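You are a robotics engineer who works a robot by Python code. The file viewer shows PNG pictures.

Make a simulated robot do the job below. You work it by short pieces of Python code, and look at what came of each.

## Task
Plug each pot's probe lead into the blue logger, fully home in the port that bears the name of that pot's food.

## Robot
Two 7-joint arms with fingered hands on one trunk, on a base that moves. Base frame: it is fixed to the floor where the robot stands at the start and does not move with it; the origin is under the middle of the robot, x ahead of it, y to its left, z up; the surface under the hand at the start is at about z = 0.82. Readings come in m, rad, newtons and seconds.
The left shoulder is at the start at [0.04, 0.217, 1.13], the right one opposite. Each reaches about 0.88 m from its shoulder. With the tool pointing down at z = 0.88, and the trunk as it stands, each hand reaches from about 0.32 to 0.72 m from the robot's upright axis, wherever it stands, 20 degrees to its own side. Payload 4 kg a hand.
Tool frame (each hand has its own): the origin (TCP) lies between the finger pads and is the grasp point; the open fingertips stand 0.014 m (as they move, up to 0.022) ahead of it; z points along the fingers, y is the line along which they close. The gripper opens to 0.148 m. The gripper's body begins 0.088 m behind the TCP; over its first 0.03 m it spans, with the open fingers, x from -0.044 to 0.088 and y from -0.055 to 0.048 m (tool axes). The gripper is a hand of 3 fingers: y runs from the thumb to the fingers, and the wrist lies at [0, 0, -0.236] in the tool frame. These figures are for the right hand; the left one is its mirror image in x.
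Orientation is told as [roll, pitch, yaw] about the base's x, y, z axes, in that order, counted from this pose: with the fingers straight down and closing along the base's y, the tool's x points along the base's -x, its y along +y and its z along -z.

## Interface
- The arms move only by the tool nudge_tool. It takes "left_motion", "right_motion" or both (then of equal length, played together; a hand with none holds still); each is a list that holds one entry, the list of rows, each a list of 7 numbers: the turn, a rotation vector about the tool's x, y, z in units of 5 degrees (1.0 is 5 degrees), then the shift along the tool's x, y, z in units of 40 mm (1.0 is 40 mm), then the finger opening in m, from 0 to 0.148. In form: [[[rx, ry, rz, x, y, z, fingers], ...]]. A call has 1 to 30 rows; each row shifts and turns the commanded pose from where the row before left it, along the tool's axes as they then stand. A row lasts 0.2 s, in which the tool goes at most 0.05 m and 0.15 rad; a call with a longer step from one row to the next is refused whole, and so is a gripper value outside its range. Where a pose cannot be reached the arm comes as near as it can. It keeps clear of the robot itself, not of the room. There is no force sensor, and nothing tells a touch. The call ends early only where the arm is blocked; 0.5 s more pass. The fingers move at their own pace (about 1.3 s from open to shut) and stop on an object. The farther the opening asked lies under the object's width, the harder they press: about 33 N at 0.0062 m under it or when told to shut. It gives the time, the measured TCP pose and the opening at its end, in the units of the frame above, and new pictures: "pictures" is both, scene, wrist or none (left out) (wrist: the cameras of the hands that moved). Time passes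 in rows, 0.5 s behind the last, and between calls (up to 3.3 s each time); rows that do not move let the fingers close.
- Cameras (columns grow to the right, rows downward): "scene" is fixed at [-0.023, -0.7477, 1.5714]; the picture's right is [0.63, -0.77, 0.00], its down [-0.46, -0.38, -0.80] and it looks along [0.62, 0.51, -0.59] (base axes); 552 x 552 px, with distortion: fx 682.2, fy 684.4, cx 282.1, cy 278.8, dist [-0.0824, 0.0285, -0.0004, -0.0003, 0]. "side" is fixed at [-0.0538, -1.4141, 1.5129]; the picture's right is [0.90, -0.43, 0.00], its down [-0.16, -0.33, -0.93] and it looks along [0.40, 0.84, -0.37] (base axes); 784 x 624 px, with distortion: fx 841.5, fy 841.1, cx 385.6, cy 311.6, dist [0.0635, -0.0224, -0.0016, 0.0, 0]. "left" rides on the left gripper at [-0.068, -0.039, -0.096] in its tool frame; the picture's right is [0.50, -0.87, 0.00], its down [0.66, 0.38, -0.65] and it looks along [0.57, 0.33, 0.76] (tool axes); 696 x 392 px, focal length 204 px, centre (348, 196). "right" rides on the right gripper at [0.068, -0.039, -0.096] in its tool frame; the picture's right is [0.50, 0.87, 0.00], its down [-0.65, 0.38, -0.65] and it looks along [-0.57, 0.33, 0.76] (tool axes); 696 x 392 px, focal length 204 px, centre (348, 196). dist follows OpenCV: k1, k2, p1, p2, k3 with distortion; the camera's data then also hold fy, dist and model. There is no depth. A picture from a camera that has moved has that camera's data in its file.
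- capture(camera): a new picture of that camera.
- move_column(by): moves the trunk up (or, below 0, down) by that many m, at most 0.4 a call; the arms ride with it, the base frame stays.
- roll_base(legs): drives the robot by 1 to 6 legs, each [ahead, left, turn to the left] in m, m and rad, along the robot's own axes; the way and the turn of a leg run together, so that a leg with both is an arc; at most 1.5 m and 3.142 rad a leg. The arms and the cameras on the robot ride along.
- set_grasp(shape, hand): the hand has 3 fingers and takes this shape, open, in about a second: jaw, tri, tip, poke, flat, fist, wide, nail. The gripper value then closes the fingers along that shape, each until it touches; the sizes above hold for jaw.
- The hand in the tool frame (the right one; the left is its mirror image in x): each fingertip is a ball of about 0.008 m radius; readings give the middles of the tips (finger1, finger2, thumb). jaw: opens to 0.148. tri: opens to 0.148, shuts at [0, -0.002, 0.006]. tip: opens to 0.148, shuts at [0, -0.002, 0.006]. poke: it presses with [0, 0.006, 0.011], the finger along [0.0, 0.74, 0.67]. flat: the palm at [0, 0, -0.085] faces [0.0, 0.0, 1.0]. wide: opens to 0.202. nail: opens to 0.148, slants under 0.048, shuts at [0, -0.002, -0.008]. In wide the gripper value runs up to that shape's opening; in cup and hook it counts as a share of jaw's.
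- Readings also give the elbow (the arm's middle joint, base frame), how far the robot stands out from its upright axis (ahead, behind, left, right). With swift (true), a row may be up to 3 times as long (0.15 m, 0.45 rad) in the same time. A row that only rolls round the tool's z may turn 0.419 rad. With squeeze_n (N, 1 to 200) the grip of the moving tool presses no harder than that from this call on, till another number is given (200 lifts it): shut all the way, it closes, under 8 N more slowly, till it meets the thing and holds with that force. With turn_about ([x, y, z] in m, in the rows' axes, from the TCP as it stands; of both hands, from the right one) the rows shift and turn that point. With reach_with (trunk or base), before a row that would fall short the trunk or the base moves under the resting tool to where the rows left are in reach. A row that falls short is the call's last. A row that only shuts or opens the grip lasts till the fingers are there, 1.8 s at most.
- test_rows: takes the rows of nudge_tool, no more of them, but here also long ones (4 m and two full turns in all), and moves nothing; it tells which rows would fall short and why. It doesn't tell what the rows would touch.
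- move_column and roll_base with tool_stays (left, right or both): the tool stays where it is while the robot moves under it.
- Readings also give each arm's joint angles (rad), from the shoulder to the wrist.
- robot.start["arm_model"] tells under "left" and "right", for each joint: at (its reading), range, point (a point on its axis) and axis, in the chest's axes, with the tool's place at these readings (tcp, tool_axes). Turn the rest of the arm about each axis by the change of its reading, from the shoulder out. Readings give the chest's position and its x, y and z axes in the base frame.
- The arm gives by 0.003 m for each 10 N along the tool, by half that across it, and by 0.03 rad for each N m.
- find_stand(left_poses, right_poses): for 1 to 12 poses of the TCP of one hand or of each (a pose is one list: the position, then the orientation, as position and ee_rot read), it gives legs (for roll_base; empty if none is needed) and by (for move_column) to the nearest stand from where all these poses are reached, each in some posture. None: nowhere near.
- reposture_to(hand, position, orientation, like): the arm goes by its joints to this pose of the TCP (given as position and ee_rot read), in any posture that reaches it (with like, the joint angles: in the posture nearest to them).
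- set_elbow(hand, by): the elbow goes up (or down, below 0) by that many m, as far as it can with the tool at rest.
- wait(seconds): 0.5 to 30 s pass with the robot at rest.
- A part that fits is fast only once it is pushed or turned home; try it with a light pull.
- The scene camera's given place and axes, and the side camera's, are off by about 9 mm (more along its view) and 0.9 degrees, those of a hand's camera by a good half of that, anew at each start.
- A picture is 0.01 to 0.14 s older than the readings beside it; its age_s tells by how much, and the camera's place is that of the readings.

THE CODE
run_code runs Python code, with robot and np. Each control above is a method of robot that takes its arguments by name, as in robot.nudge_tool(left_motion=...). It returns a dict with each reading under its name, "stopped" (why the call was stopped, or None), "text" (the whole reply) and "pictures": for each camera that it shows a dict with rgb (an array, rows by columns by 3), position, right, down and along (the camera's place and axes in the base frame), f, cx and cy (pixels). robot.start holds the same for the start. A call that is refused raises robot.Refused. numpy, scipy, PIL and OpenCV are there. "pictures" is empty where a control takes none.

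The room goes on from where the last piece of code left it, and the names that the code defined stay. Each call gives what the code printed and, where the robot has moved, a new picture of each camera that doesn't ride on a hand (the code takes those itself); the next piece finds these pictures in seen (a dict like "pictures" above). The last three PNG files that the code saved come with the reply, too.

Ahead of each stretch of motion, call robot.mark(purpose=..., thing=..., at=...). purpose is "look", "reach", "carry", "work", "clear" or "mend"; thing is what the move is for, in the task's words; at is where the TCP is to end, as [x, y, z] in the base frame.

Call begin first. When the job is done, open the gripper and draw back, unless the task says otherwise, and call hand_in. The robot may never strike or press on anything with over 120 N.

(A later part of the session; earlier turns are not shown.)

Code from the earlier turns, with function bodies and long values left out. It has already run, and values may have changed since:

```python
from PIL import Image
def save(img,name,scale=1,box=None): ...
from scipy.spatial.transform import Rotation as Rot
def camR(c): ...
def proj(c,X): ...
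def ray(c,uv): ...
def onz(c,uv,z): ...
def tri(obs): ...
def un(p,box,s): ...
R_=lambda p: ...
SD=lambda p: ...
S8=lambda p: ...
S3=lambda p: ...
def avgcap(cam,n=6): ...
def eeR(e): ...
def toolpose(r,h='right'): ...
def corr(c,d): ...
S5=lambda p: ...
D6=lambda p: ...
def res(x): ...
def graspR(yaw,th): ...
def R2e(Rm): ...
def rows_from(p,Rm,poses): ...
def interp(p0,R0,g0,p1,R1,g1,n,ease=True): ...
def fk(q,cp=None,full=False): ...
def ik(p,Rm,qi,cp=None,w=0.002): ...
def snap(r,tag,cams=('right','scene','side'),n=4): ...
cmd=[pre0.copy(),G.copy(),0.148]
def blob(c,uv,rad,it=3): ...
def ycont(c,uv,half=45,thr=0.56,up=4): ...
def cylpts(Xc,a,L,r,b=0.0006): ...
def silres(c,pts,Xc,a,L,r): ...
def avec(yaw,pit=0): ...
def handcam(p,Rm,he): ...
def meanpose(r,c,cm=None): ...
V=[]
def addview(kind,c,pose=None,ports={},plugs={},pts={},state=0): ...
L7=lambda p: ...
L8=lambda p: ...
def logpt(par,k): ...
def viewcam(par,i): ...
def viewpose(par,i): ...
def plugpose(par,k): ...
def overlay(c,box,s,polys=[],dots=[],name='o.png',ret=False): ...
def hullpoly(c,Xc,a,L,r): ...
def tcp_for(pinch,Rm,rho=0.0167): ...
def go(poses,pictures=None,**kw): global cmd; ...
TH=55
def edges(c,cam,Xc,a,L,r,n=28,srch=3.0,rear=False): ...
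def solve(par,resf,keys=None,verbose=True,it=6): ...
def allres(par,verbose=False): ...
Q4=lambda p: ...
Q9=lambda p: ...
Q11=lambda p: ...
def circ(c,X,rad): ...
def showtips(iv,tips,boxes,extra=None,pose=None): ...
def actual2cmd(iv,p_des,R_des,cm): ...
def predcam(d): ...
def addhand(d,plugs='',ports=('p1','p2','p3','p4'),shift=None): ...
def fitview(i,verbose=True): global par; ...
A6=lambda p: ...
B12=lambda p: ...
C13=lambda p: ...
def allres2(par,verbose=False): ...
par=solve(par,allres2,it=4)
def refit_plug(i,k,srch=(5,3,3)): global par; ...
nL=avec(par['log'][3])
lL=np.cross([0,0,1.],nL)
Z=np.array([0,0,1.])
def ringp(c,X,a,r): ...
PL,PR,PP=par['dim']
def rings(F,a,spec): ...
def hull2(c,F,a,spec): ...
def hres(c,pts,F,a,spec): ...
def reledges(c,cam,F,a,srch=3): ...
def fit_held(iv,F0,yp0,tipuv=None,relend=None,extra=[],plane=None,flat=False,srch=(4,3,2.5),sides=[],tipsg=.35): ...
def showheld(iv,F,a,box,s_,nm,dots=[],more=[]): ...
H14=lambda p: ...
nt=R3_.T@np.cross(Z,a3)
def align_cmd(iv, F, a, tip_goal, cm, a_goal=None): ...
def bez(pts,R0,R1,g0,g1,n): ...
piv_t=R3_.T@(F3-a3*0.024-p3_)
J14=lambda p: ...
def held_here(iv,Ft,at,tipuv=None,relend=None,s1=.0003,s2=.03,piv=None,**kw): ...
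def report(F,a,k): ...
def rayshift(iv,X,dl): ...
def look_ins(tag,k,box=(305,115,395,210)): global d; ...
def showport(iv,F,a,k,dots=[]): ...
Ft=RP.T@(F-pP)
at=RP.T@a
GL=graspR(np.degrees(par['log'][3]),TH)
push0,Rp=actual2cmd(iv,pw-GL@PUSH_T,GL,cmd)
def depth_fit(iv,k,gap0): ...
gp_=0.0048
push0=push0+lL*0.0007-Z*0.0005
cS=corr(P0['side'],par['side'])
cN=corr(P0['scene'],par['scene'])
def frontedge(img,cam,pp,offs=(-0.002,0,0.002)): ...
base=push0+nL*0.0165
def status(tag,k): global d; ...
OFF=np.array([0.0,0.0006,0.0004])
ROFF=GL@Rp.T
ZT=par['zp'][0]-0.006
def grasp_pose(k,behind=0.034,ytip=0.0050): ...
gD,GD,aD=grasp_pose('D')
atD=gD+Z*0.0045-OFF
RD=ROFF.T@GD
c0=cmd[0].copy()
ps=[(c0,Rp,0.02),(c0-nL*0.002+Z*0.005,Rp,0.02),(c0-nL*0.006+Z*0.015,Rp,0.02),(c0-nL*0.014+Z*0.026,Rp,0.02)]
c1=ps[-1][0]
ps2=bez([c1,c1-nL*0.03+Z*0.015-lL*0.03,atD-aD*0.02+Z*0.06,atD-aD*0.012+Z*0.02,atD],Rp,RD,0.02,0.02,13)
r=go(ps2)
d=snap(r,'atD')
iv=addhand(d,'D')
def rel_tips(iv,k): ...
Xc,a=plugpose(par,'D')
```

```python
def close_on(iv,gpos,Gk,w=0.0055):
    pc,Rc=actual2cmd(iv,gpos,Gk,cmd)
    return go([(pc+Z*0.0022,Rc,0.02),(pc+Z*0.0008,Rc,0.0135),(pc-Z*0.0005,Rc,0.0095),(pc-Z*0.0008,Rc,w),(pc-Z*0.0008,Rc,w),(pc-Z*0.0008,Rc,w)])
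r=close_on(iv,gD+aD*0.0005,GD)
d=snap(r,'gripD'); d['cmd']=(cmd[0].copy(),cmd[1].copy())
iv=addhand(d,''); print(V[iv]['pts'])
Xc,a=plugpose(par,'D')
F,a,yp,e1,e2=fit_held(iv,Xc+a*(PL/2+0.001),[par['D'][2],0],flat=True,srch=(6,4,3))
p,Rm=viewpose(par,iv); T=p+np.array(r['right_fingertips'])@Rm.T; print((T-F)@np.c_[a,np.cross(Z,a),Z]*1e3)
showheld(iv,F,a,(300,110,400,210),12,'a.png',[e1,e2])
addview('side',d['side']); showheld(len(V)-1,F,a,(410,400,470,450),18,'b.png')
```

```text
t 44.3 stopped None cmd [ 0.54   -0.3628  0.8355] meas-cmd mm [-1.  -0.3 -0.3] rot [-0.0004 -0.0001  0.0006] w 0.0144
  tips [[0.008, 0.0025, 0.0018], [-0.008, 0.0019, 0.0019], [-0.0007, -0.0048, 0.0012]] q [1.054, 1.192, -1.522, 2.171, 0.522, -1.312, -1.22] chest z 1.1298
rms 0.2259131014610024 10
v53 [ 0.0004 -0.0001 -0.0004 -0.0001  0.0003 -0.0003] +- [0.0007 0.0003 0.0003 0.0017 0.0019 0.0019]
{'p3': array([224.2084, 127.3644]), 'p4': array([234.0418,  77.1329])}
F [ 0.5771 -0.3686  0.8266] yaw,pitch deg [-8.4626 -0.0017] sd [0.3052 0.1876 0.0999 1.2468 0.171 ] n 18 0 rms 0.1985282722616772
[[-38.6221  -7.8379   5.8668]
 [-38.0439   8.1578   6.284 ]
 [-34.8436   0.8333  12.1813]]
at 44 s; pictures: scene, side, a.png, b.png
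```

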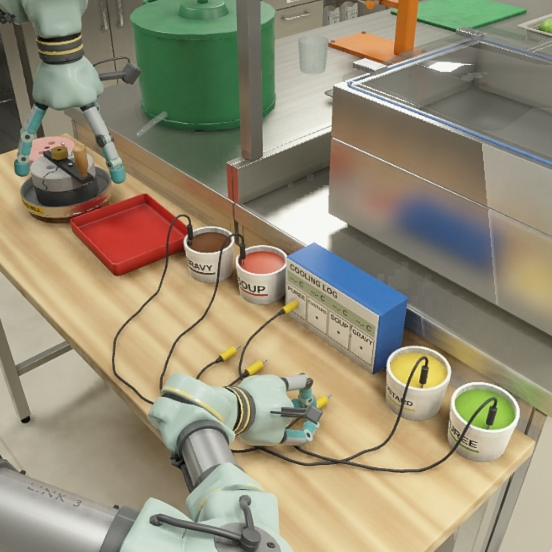

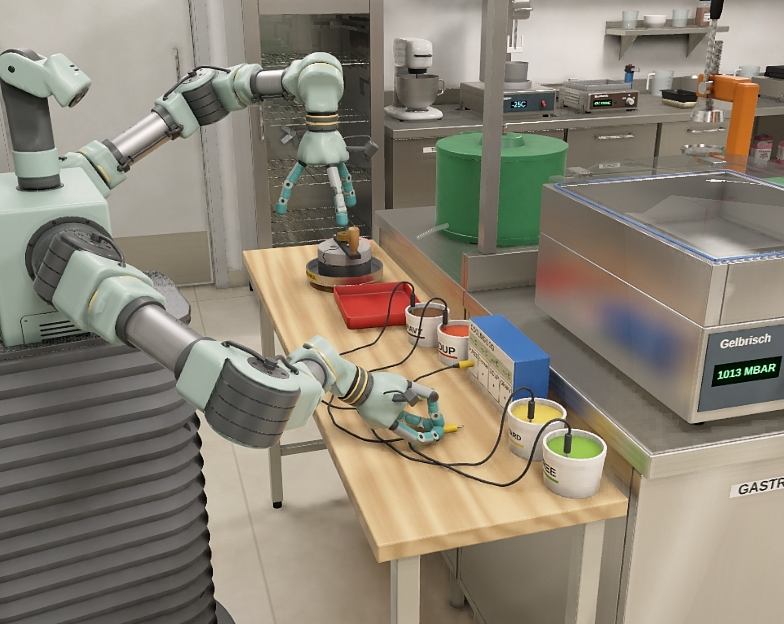

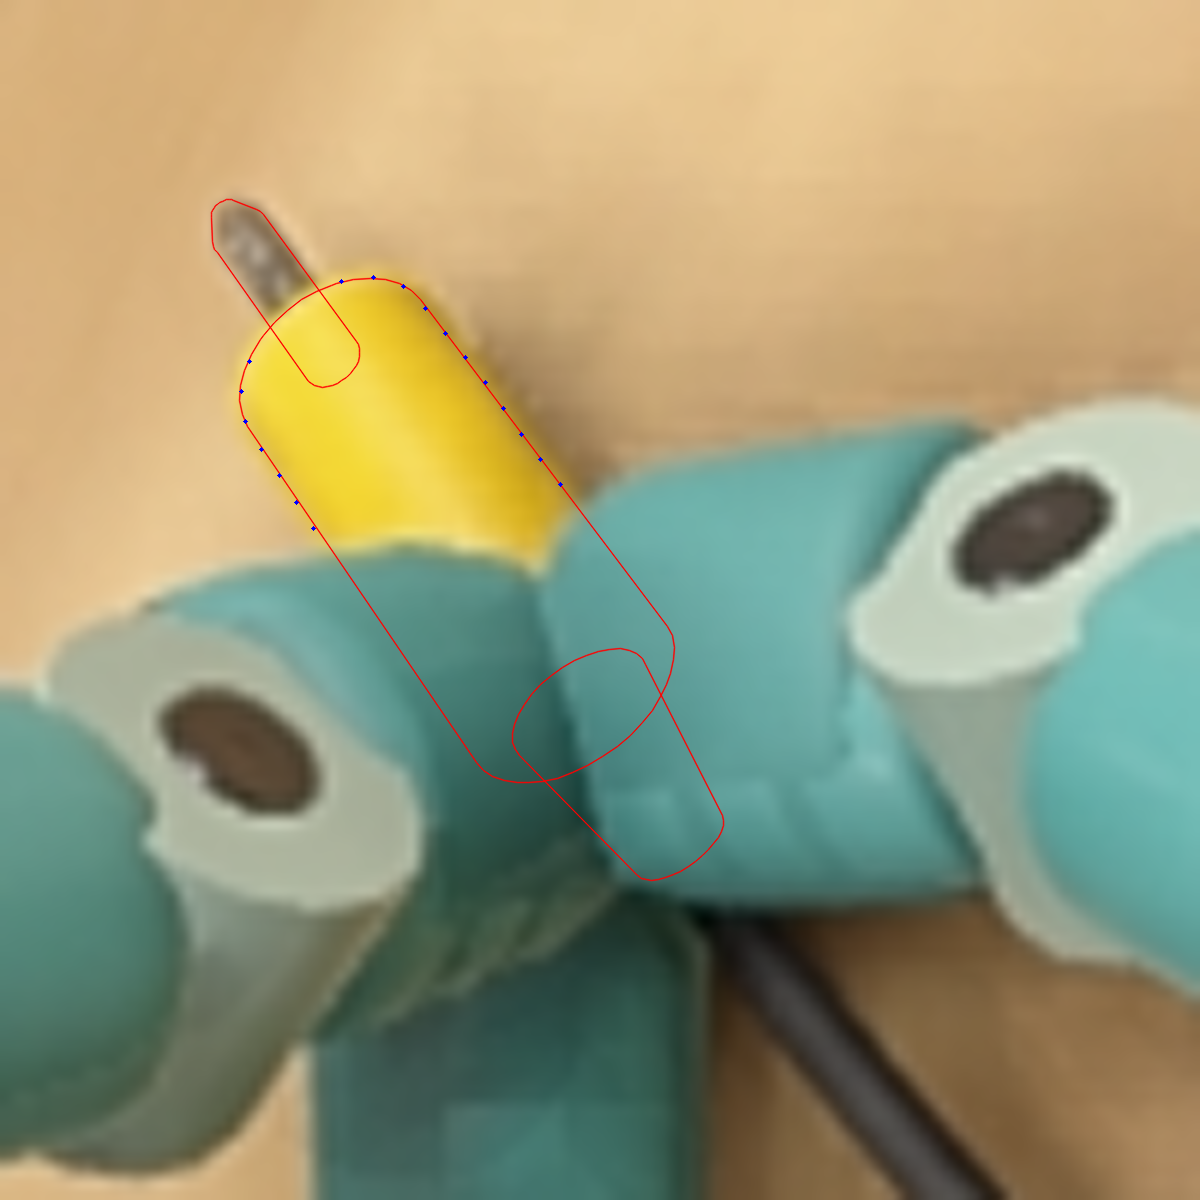

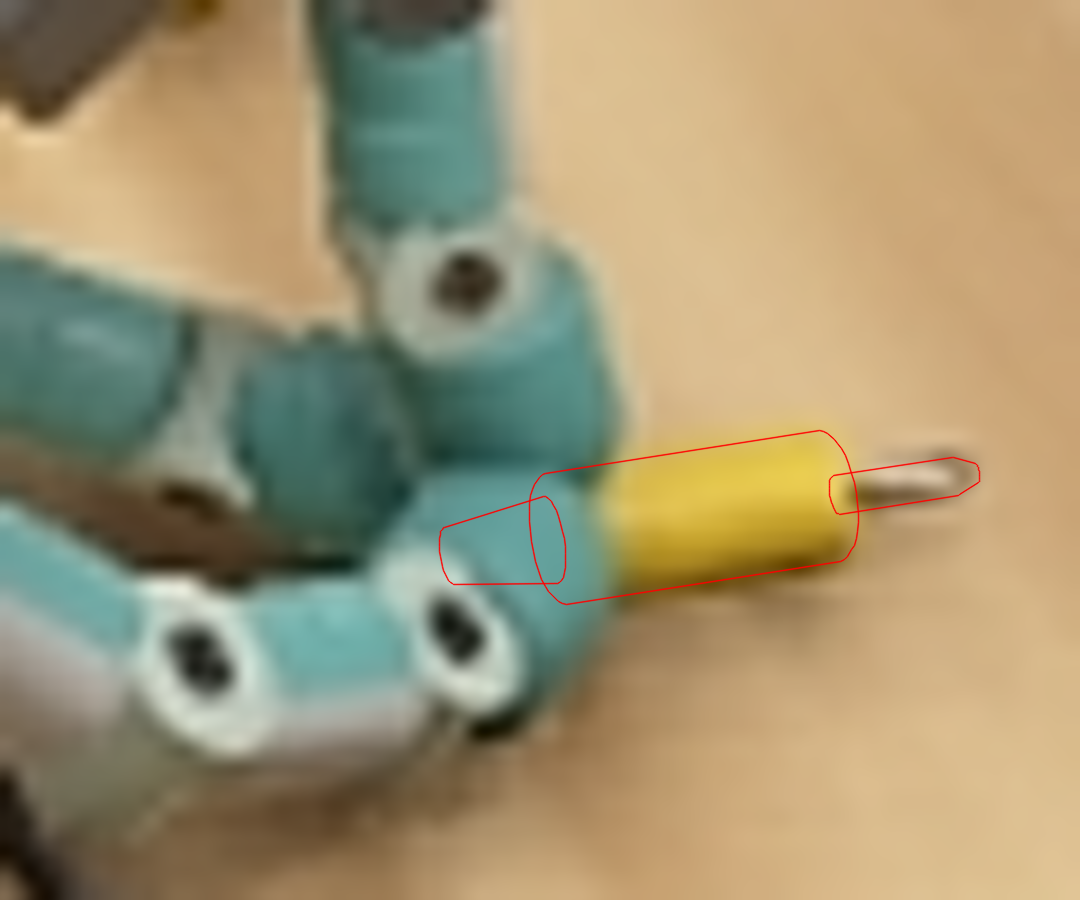

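```python
r=robot.wait(seconds=0.5); print(r['right_fingertips'],r['right_grip_width'],np.array(r['right_position'])-cmd[0])
d=snap(r,'gripD2'); d['cmd']=(cmd[0].copy(),cmd[1].copy())
iv=addhand(d,'')
F,a,yp,e1,e2=fit_held(iv,F,[par['D'][2],0],flat=True,srch=(6,4,3))
p,Rm=viewpose(par,iv); T=p+np.array(r['right_fingertips'])@Rm.T; print((T-F)@np.c_[a,np.cross(Z,a),Z]*1e3)
showheld(iv,F,a,(300,110,400,210),12,'a.png',[e1,e2])
addview('side',d['side']); showheld(len(V)-1,F,a,(410,400,470,450),18,'b.png')
```

```text
[[0.008, 0.0025, 0.0018], [-0.008, 0.0019, 0.0019], [-0.0007, -0.0048, 0.0012]] 0.0144 [-0.001  -0.0003 -0.0002]
rms 0.2326908955094385 10
v55 [ 0.0004 -0.0001 -0.0004 -0.      0.0002 -0.0003] +- [0.0007 0.0003 0.0003 0.0017 0.0019 0.0019]
F [ 0.5773 -0.3686  0.8266] yaw,pitch deg [-8.483  -0.0016] sd [0.3044 0.188  0.0999 1.2499 0.171 ] n 18 0 rms 0.20553637264791189
[[-38.7382  -7.9025   5.9616]
 [-38.1657   8.0933   6.3793]
 [-34.9633   0.7698  12.2766]]
at 45 s; pictures: scene, side, a.png, b.png
```

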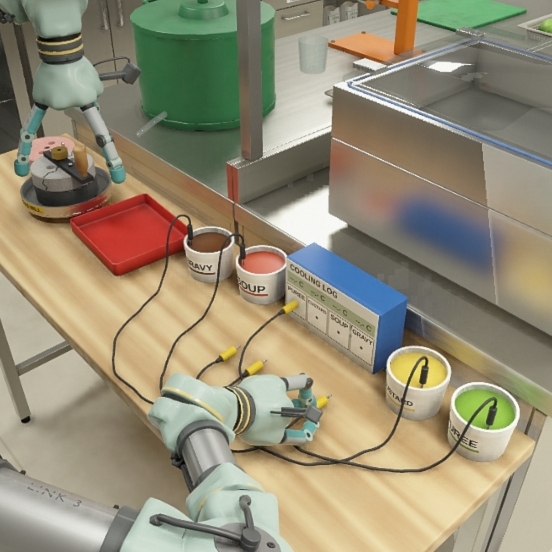

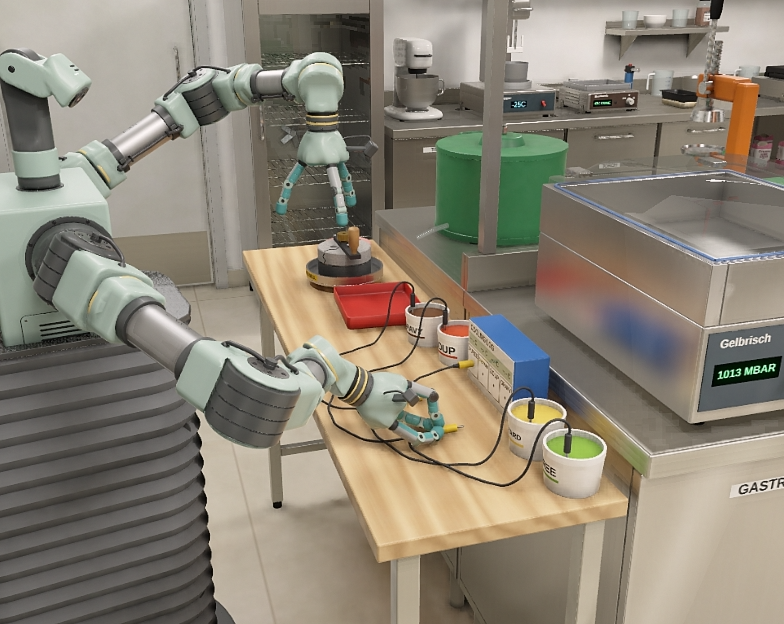

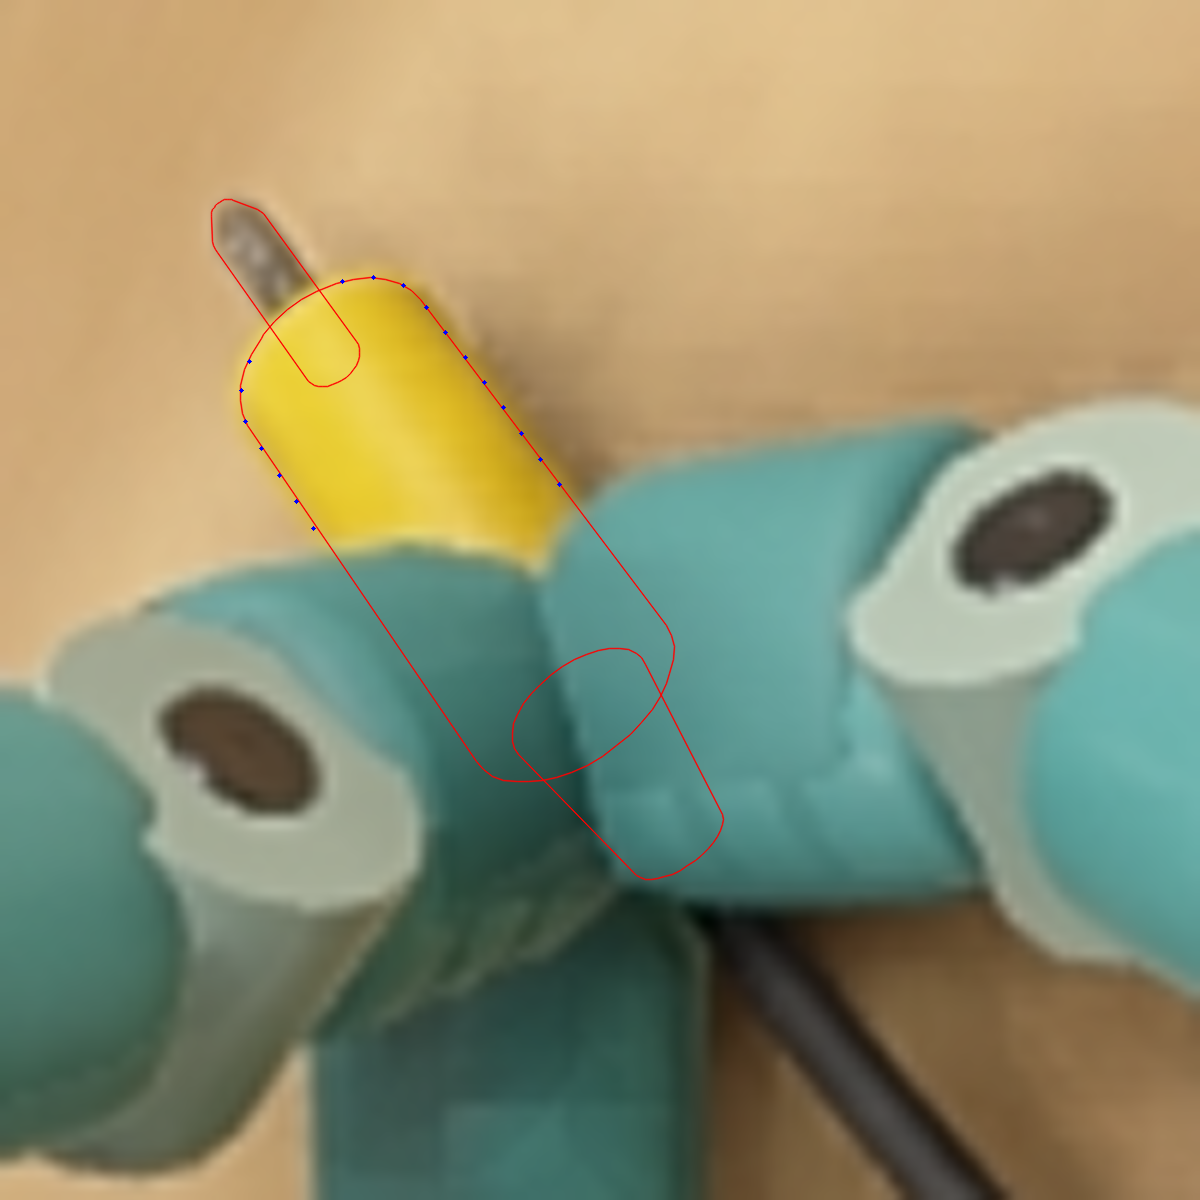

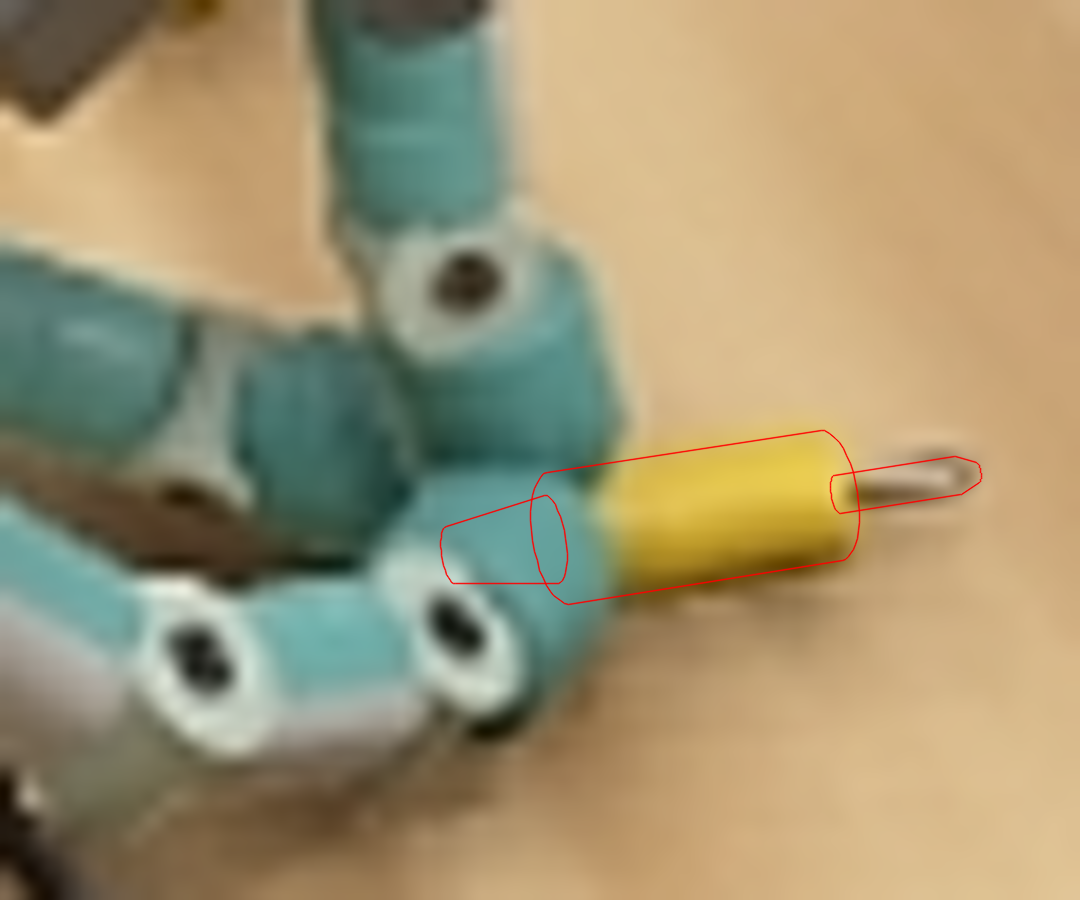

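```python
Xc=F-a*PL/2; par['D']=np.array([Xc[0],Xc[1],yp[0]*0.4+par['D'][2]*0.6])
gD,GD,aD=grasp_pose('D',behind=0.0205,ytip=0.0063)
pc,Rc=actual2cmd(iv,gD,GD,cmd); c0=cmd[0].copy(); print((pc-c0)*1e3)
robot.mark(purpose='mend',thing='soup probe lead plug',at=gD.tolist())
up=c0.copy(); up[2]=pc[2]+0.0032
r=go([(c0+Z*0.002,cmd[1],0.018),(up,cmd[1],0.028),(up*0.8+(pc+Z*0.0032)*0.2,Rc,0.028),(up*0.4+(pc+Z*0.0032)*0.6,Rc,0.028),(pc+Z*0.0026,Rc,0.028),(pc+Z*0.0022,Rc,0.028)])
```

```text
[16.8378 -1.742   1.5643]
t 46.3 stopped None cmd [ 0.5568 -0.3645  0.8393] meas-cmd mm [-1.9  0.6  0.7] rot [-0.0016 -0.0009  0.0024] w 0.0279
  tips [[0.0189, 0.0096, 0.0062], [-0.019, 0.0095, 0.0061], [-0.0001, -0.0224, 0.0062]] q [1.08, 1.171, -1.511, 2.122, 0.553, -1.285, -1.262] chest z 1.1298
at 46 s; pictures: scene, side
```

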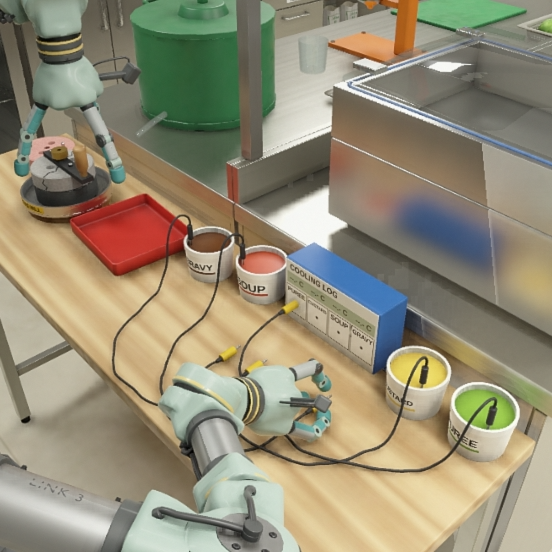

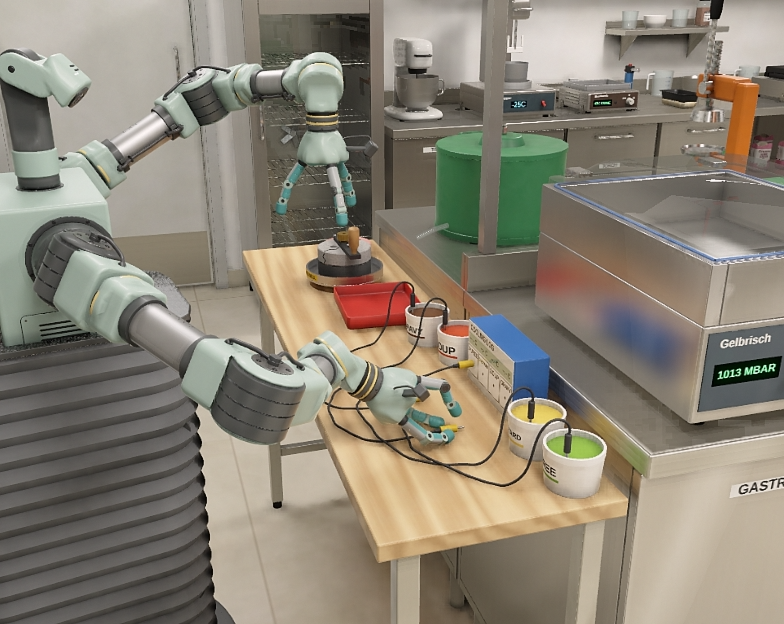

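```python
d=snap(r,'atD2'); d['cmd']=(cmd[0].copy(),cmd[1].copy())
iv=addhand(d,''); print(V[iv]['pts']); pts=refit_plug(iv,'D'); rel_tips(iv,'D')
gD,GD,aD=grasp_pose('D',behind=0.0205,ytip=0.0063); print('actual - grasp',(viewpose(par,iv)[0]-gD)*1e3)
Xc,a=plugpose(par,'D'); showheld(iv,Xc+a*PL/2,a,(280,100,420,220),9,'a.png',[pts])
```

```text
rms 0.33451868597624707 10
v57 [ 0.0006 -0.0008 -0.0001  0.0002  0.0001 -0.0006] +- [0.0006 0.0003 0.0003 0.0017 0.0019 0.0019]
{'p3': array([235.0728, 138.1507]), 'p4': array([247.0064,  88.4815])}
D [ 0.5628 -0.3671 -0.169 ] 24
tips rel front (along,left,up) mm [[-21.3594 -17.3198   2.3916]
 [-21.9528  20.5756   2.5177]
 [ -3.3174   1.9621  28.6154]]
actual - grasp [0.6993 0.6803 3.2034]
at 46 s; pictures: a.png
```

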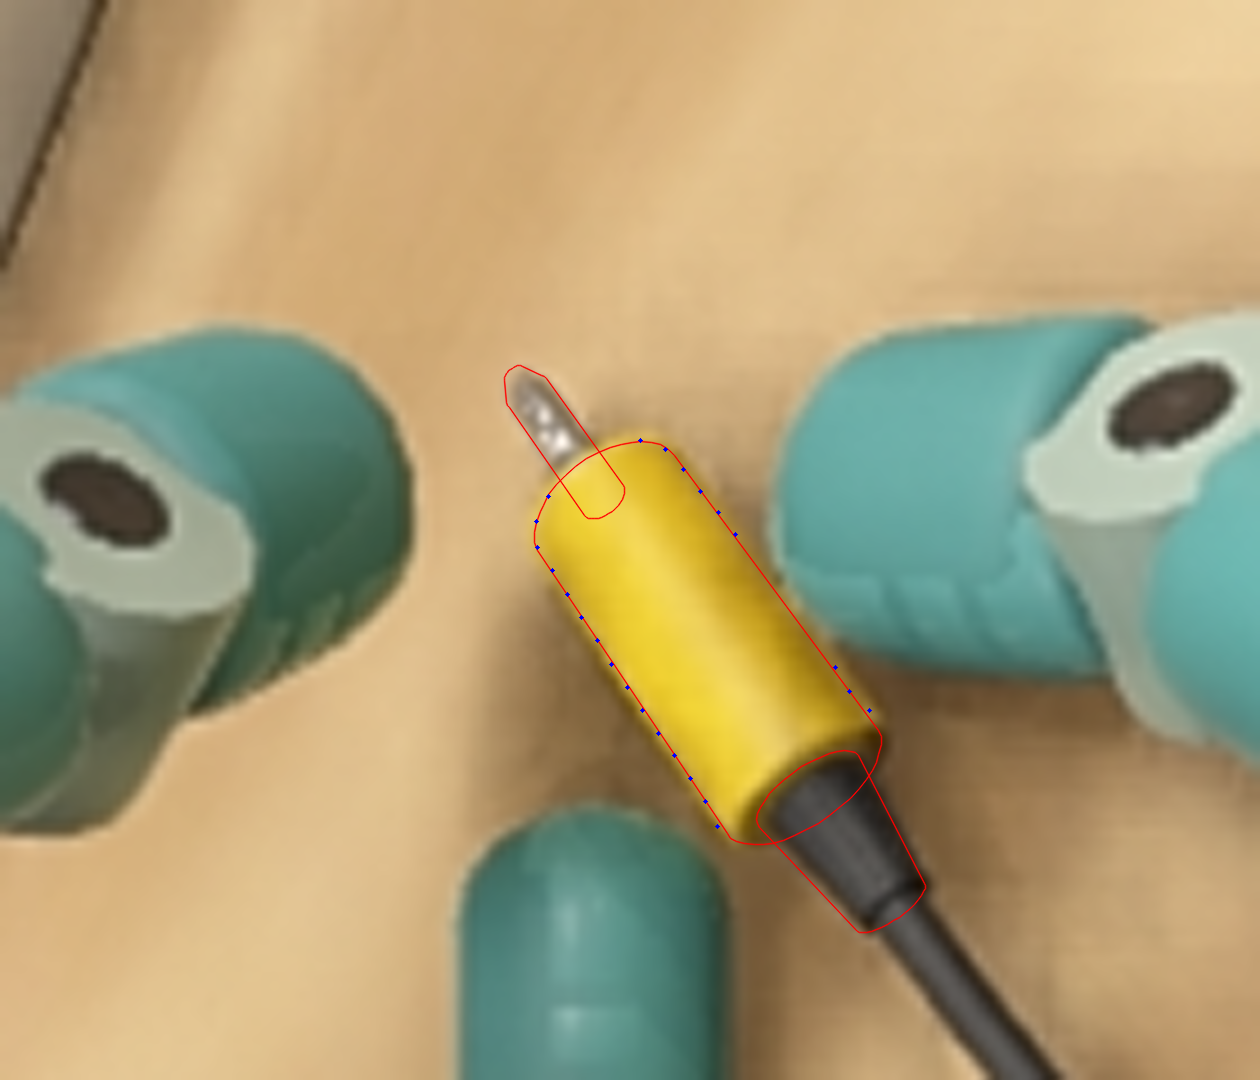

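```python
def body_pinch(iv,gpos,Gk):
    pc,Rc=actual2cmd(iv,gpos,Gk,cmd); pc[2]=gpos[2]-0.0003
    r=go([(pc+Z*0.0025,Rc,0.028),(pc+Z*0.0013,Rc,0.021),(pc,Rc,0.014),(pc,Rc,0.014),(pc,Rc,0.014),(pc,Rc,0.014)])
    t=np.array(r['right_fingertips'])
    if t[2,1]>-0.0115 or min(t[:2,1])<0.004: print('unusual grip, stopping'); return r
    return go([(pc-Z*0.001,Rc,0.0105)]*3)
r=body_pinch(iv,gD,GD)
def after_pinch(tag,k,others=''):
    global d
    d=snap(r,tag); d['cmd']=(cmd[0].copy(),cmd[1].copy())
    iv=addhand(d,others); Xc,a=plugpose(par,k)
    F,a,yp,e1,e2=fit_held(iv,Xc+a*(PL/2+0.002),[par[k][2],0],flat=True,srch=(6,4,3))
    p,Rm=viewpose(par,iv); T=p+np.array(r['right_fingertips'])@Rm.T; print((T-F)@np.c_[a,np.cross(Z,a),Z]*1e3)
    showheld(iv,F,a,(300,110,400,210),12,'a.png',[e1,e2]); print('tool',Rm.T@(F-p),Rm.T@a)
    return iv,F,a
iv,F,a=after_pinch('grip2D','D')
```

```text
t 48.1 stopped None cmd [ 0.5561 -0.3652  0.8369] meas-cmd mm [-0.7 -1.2  1.1] rot [-0.001  -0.0009 -0.0026] w 0.0145
  tips [[0.0141, 0.0072, 0.006], [-0.0132, 0.0065, 0.0062], [0.0002, -0.0144, 0.0062]] q [1.073, 1.164, -1.51, 2.117, 0.552, -1.304, -1.241] chest z 1.1298
t 49.4 stopped None cmd [ 0.5561 -0.3652  0.8359] meas-cmd mm [-1.  -0.9  2.2] rot [ 0.0013 -0.0054 -0.0006] w 0.0103
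  tips [[0.0133, 0.0057, 0.0076], [-0.0136, 0.007, 0.0069], [0.0002, -0.0139, 0.0058]] q [1.072, 1.166, -1.51, 2.119, 0.546, -1.302, -1.239] chest z 1.1298
rms 0.18690212265094594 10
v58 [ 0.0003 -0.0002 -0.0001 -0.0004  0.0001 -0.0001] +- [0.0006 0.0003 0.0003 0.0017 0.0019 0.0019]
F [ 0.5804 -0.3701  0.8266] yaw,pitch deg [-8.8673  0.0005] sd [0.3759 0.1673 0.0997 0.437  0.171 ] n 10 6 rms 0.2879551288238846
[[-22.3883 -12.6418   2.1403]
 [-23.2405  14.2782   1.5247]
 [-12.4518   0.2554  19.2851]]
tool [ 0.0003 -0.0052  0.027 ] [-0.0173 -0.5708  0.8209]
at 49 s; pictures: scene, side, a.png
```

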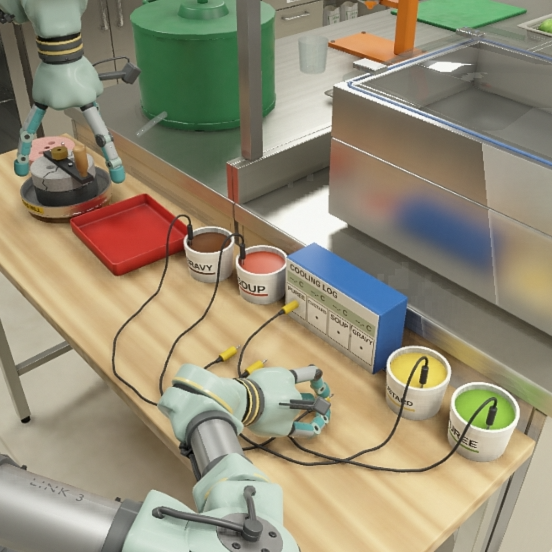

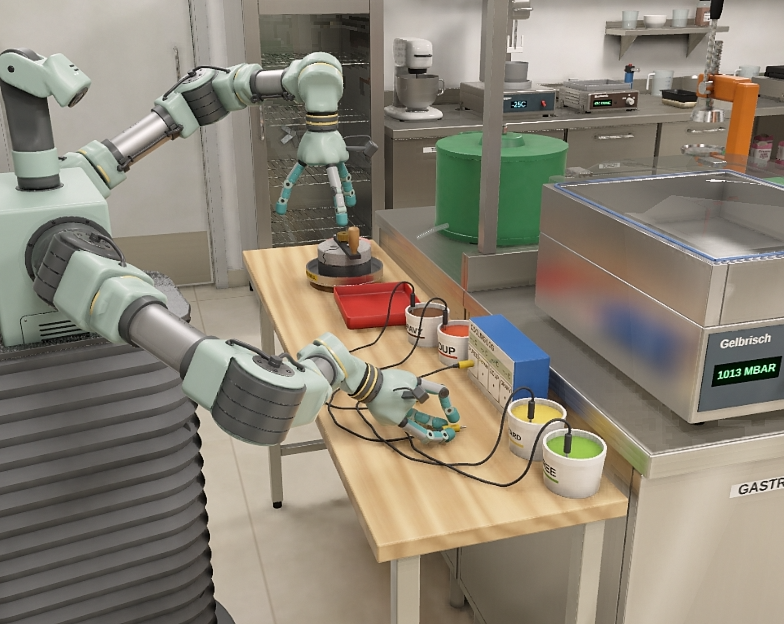

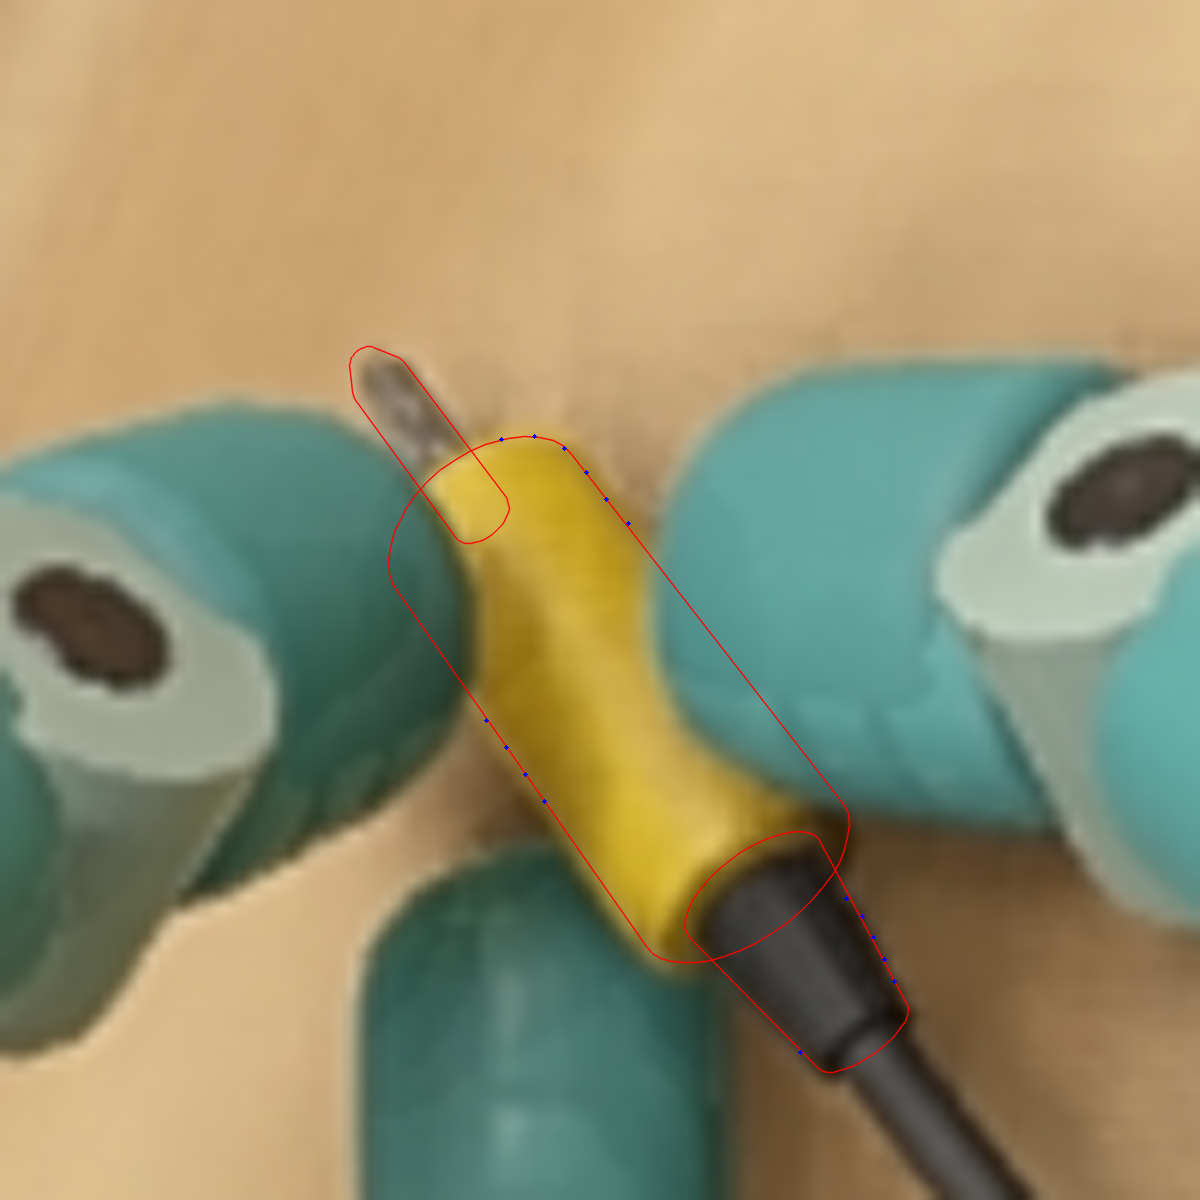

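```python
def carry_to(iv,F,a,k,name,via=None,n=11):
    global Ft,at,piv_t,nt
    p,Rm=viewpose(par,iv); Ft=Rm.T@(F-p); at=Rm.T@a; piv_t=Rm.T@(F-a*0.023-p); nt=Rm.T@np.cross(Z,a)
    Fc=p+Rm@Ft; cm=[p-OFF,ROFF.T@Rm]
    pc,Rc=align_cmd(iv,Fc,a,logpt(par,k)-nL*0.007+Z*0.0005,cm,a_goal=avec(par['log'][3],-0.015))
    robot.mark(purpose='carry',thing=name,at=(pc+OFF).tolist())
    c0=cmd[0].copy(); g=cmd[2]
    first=[(c0+Z*0.005,cmd[1],g),(c0+Z*0.012+a*0.001,cmd[1],g)]
    c1=first[-1][0]; mid=[c1+Z*0.03+a*0.008,pc-nL*0.02+Z*0.004] if via is None else via(c1,pc)
    return go(first+bez([c1]+mid+[pc],cmd[1],Rc,g,g,n))
r=carry_to(iv,F-a*0.0004,a,'p3','soup probe lead plug',n=9)
d=snap(r,'preinsD'); d['cmd']=(cmd[0].copy(),cmd[1].copy())
iv=addhand(d,''); print(V[iv]['pts'],'pose-cmd',(viewpose(par,iv)[0]-cmd[0])@np.c_[nL,lL,Z]*1e3)
F,a,e1,e2=held_here(iv,Ft,at,s2=.02); report(F,a,'p3'); showport(iv,F,a,'p3',[e1,e2])
```

```text
t 52.2 stopped None cmd [ 0.6344 -0.3117  0.8711] meas-cmd mm [ 0.  -0.6 -0.2] rot [-0.0007 -0.0001 -0.0002] w 0.0118
  tips [[0.0115, 0.0054, 0.0063], [-0.0124, 0.0056, 0.0068], [-0.0001, -0.0123, 0.0062]] q [1.204, 0.932, -1.461, 1.925, 0.763, -1.412, -1.323] chest z 1.1298
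rms 0.12803984236804747 10
v59 [ 0.0002  0.0003 -0.      0.0001 -0.     -0.    ] +- [0.0003 0.0001 0.0003 0.0018 0.002  0.0018]
{'p3': array([325.7759, 134.2425]), 'p4': array([362.8236,  63.703 ])} pose-cmd [0.1538 0.3158 0.3092]
F [ 0.6586 -0.3159  0.8602] yaw,pitch deg [-9.029   1.6664] sd [0.5331 0.3297 0.7158 0.8978 1.6014] n 10 9 rms 0.3792106567754983
tip-port (in,left,up) mm [-6.8902 -0.0524  1.3772] axis dev deg (left,up) [0.2777 1.6662]
at 52 s; pictures: scene, side, a.png, c.png, b.png
```

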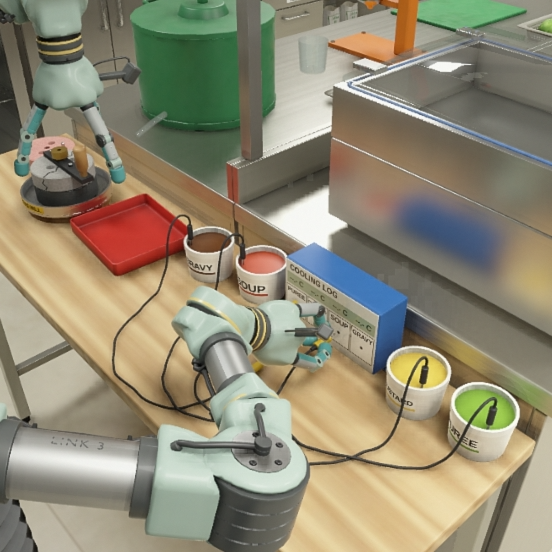

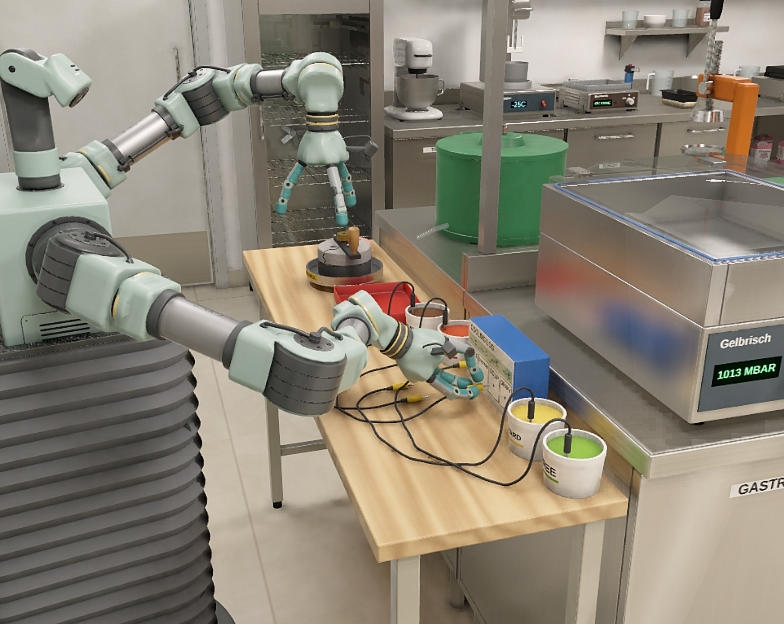

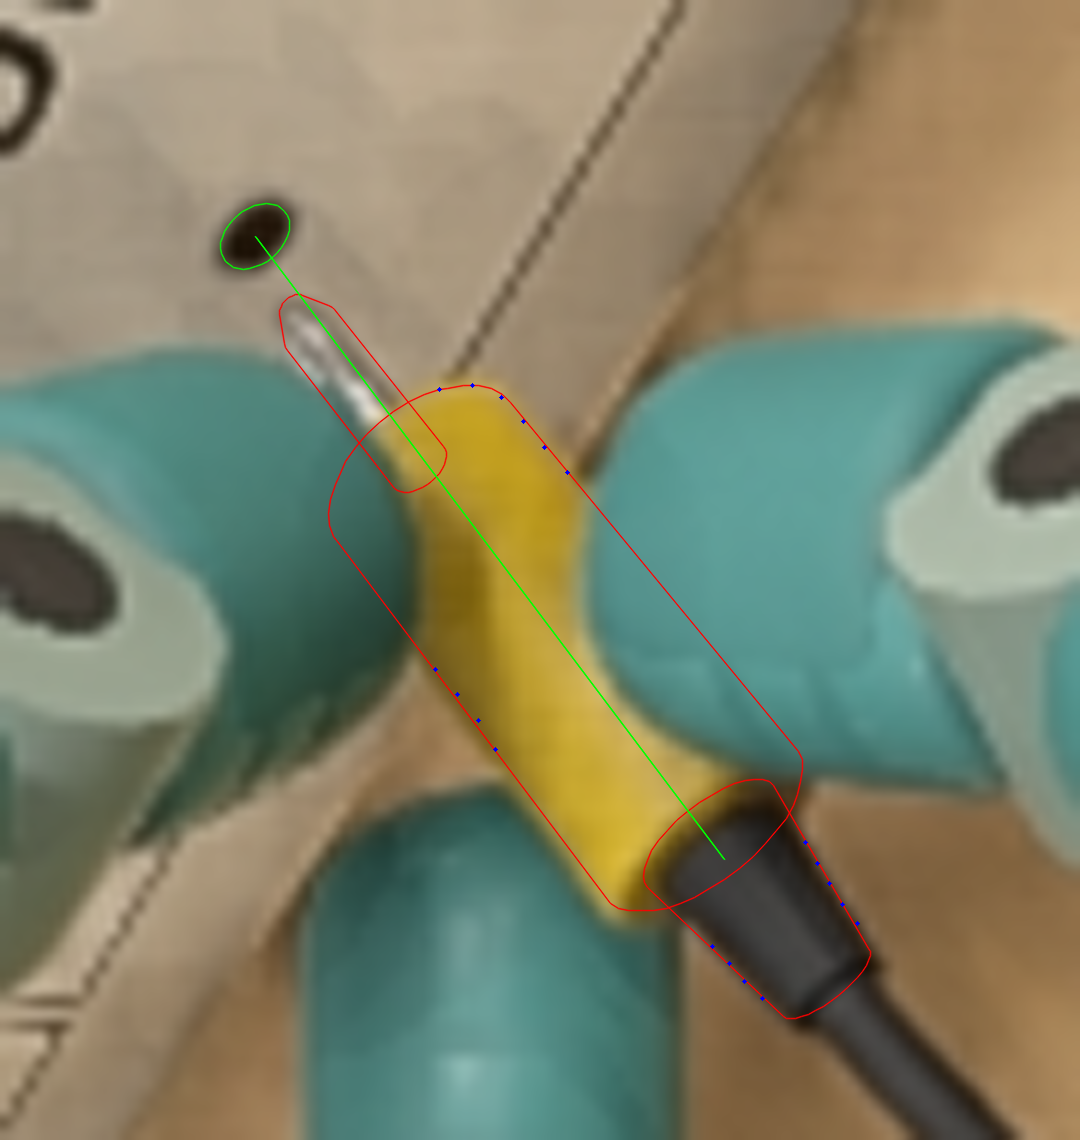

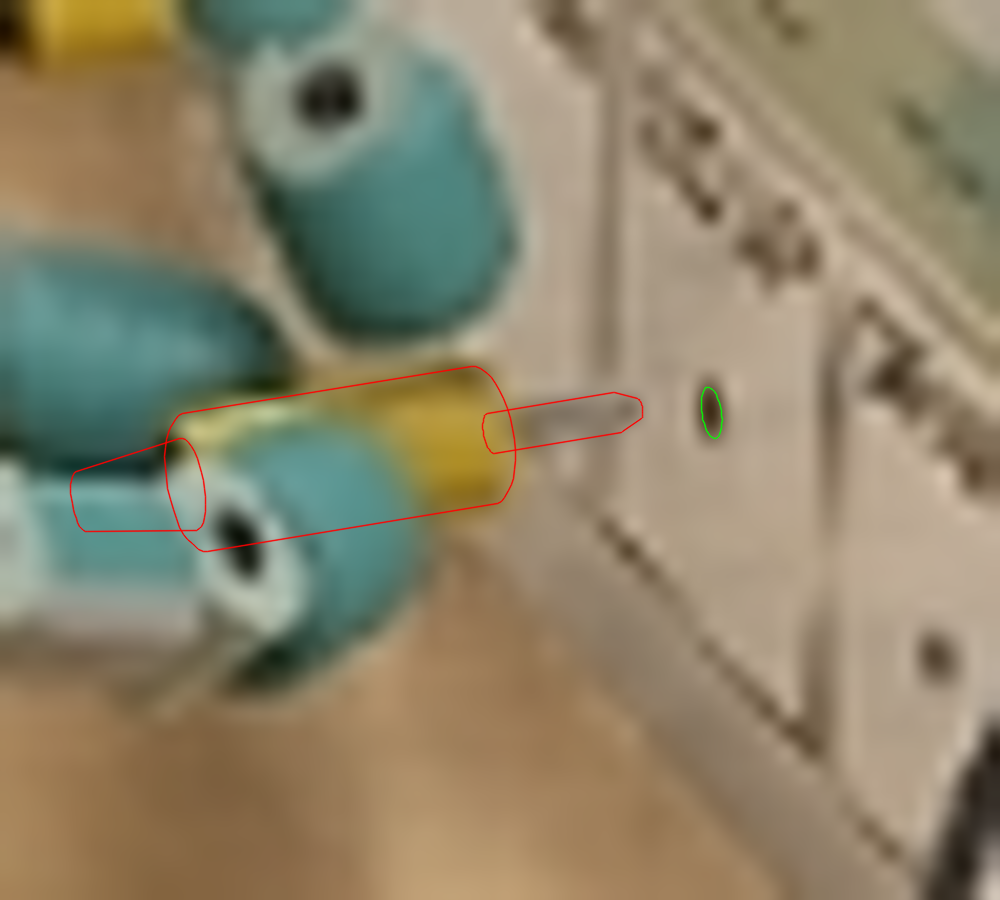

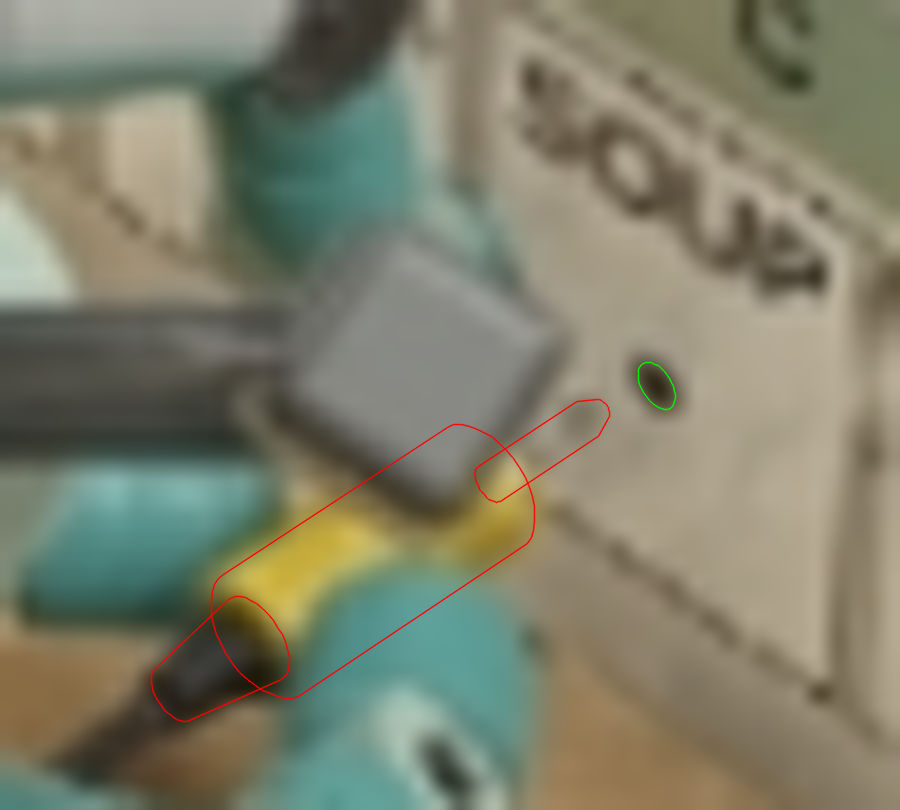

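```python
pp=logpt(par,'p3'); g=cmd[2]
Fs=rayshift(iv,F,0.0002)
ins0,Rc=align_cmd(iv,Fs,a,pp,cmd)
robot.mark(purpose='work',thing='soup probe lead plug into SOUP port',at=(ins0+nL*0.014).tolist())
r=go([(ins0+nL*s+Z*h,Rc,g) for s,h in((-0.0055,0),(-0.0035,0),(-0.001,0),(0.0015,0),(0.004,0),(0.0065,0),(0.009,0.0002),(0.011,0.0005),(0.0125,0.0008))])
status('ins1D','p3')
```

```text
t 54.6 stopped None cmd [ 0.6538 -0.3147  0.8717] meas-cmd mm [-3.8 -1.   0.1] rot [-0.0006  0.0028  0.0046] w 0.0117
  tips [[0.0117, 0.0083, 0.0051], [-0.012, 0.0071, 0.0058], [-0.0001, -0.0123, 0.0062]] q [1.234, 0.904, -1.461, 1.841, 0.819, -1.363, -1.398] chest z 1.1298
side [-6.9 -6.6 -6.4] scene [-9.3 -7.2 -6.5] meas-cmd [-3.094  -0.9715  0.7621]
at 55 s; pictures: scene, side, b.png, a.png
```

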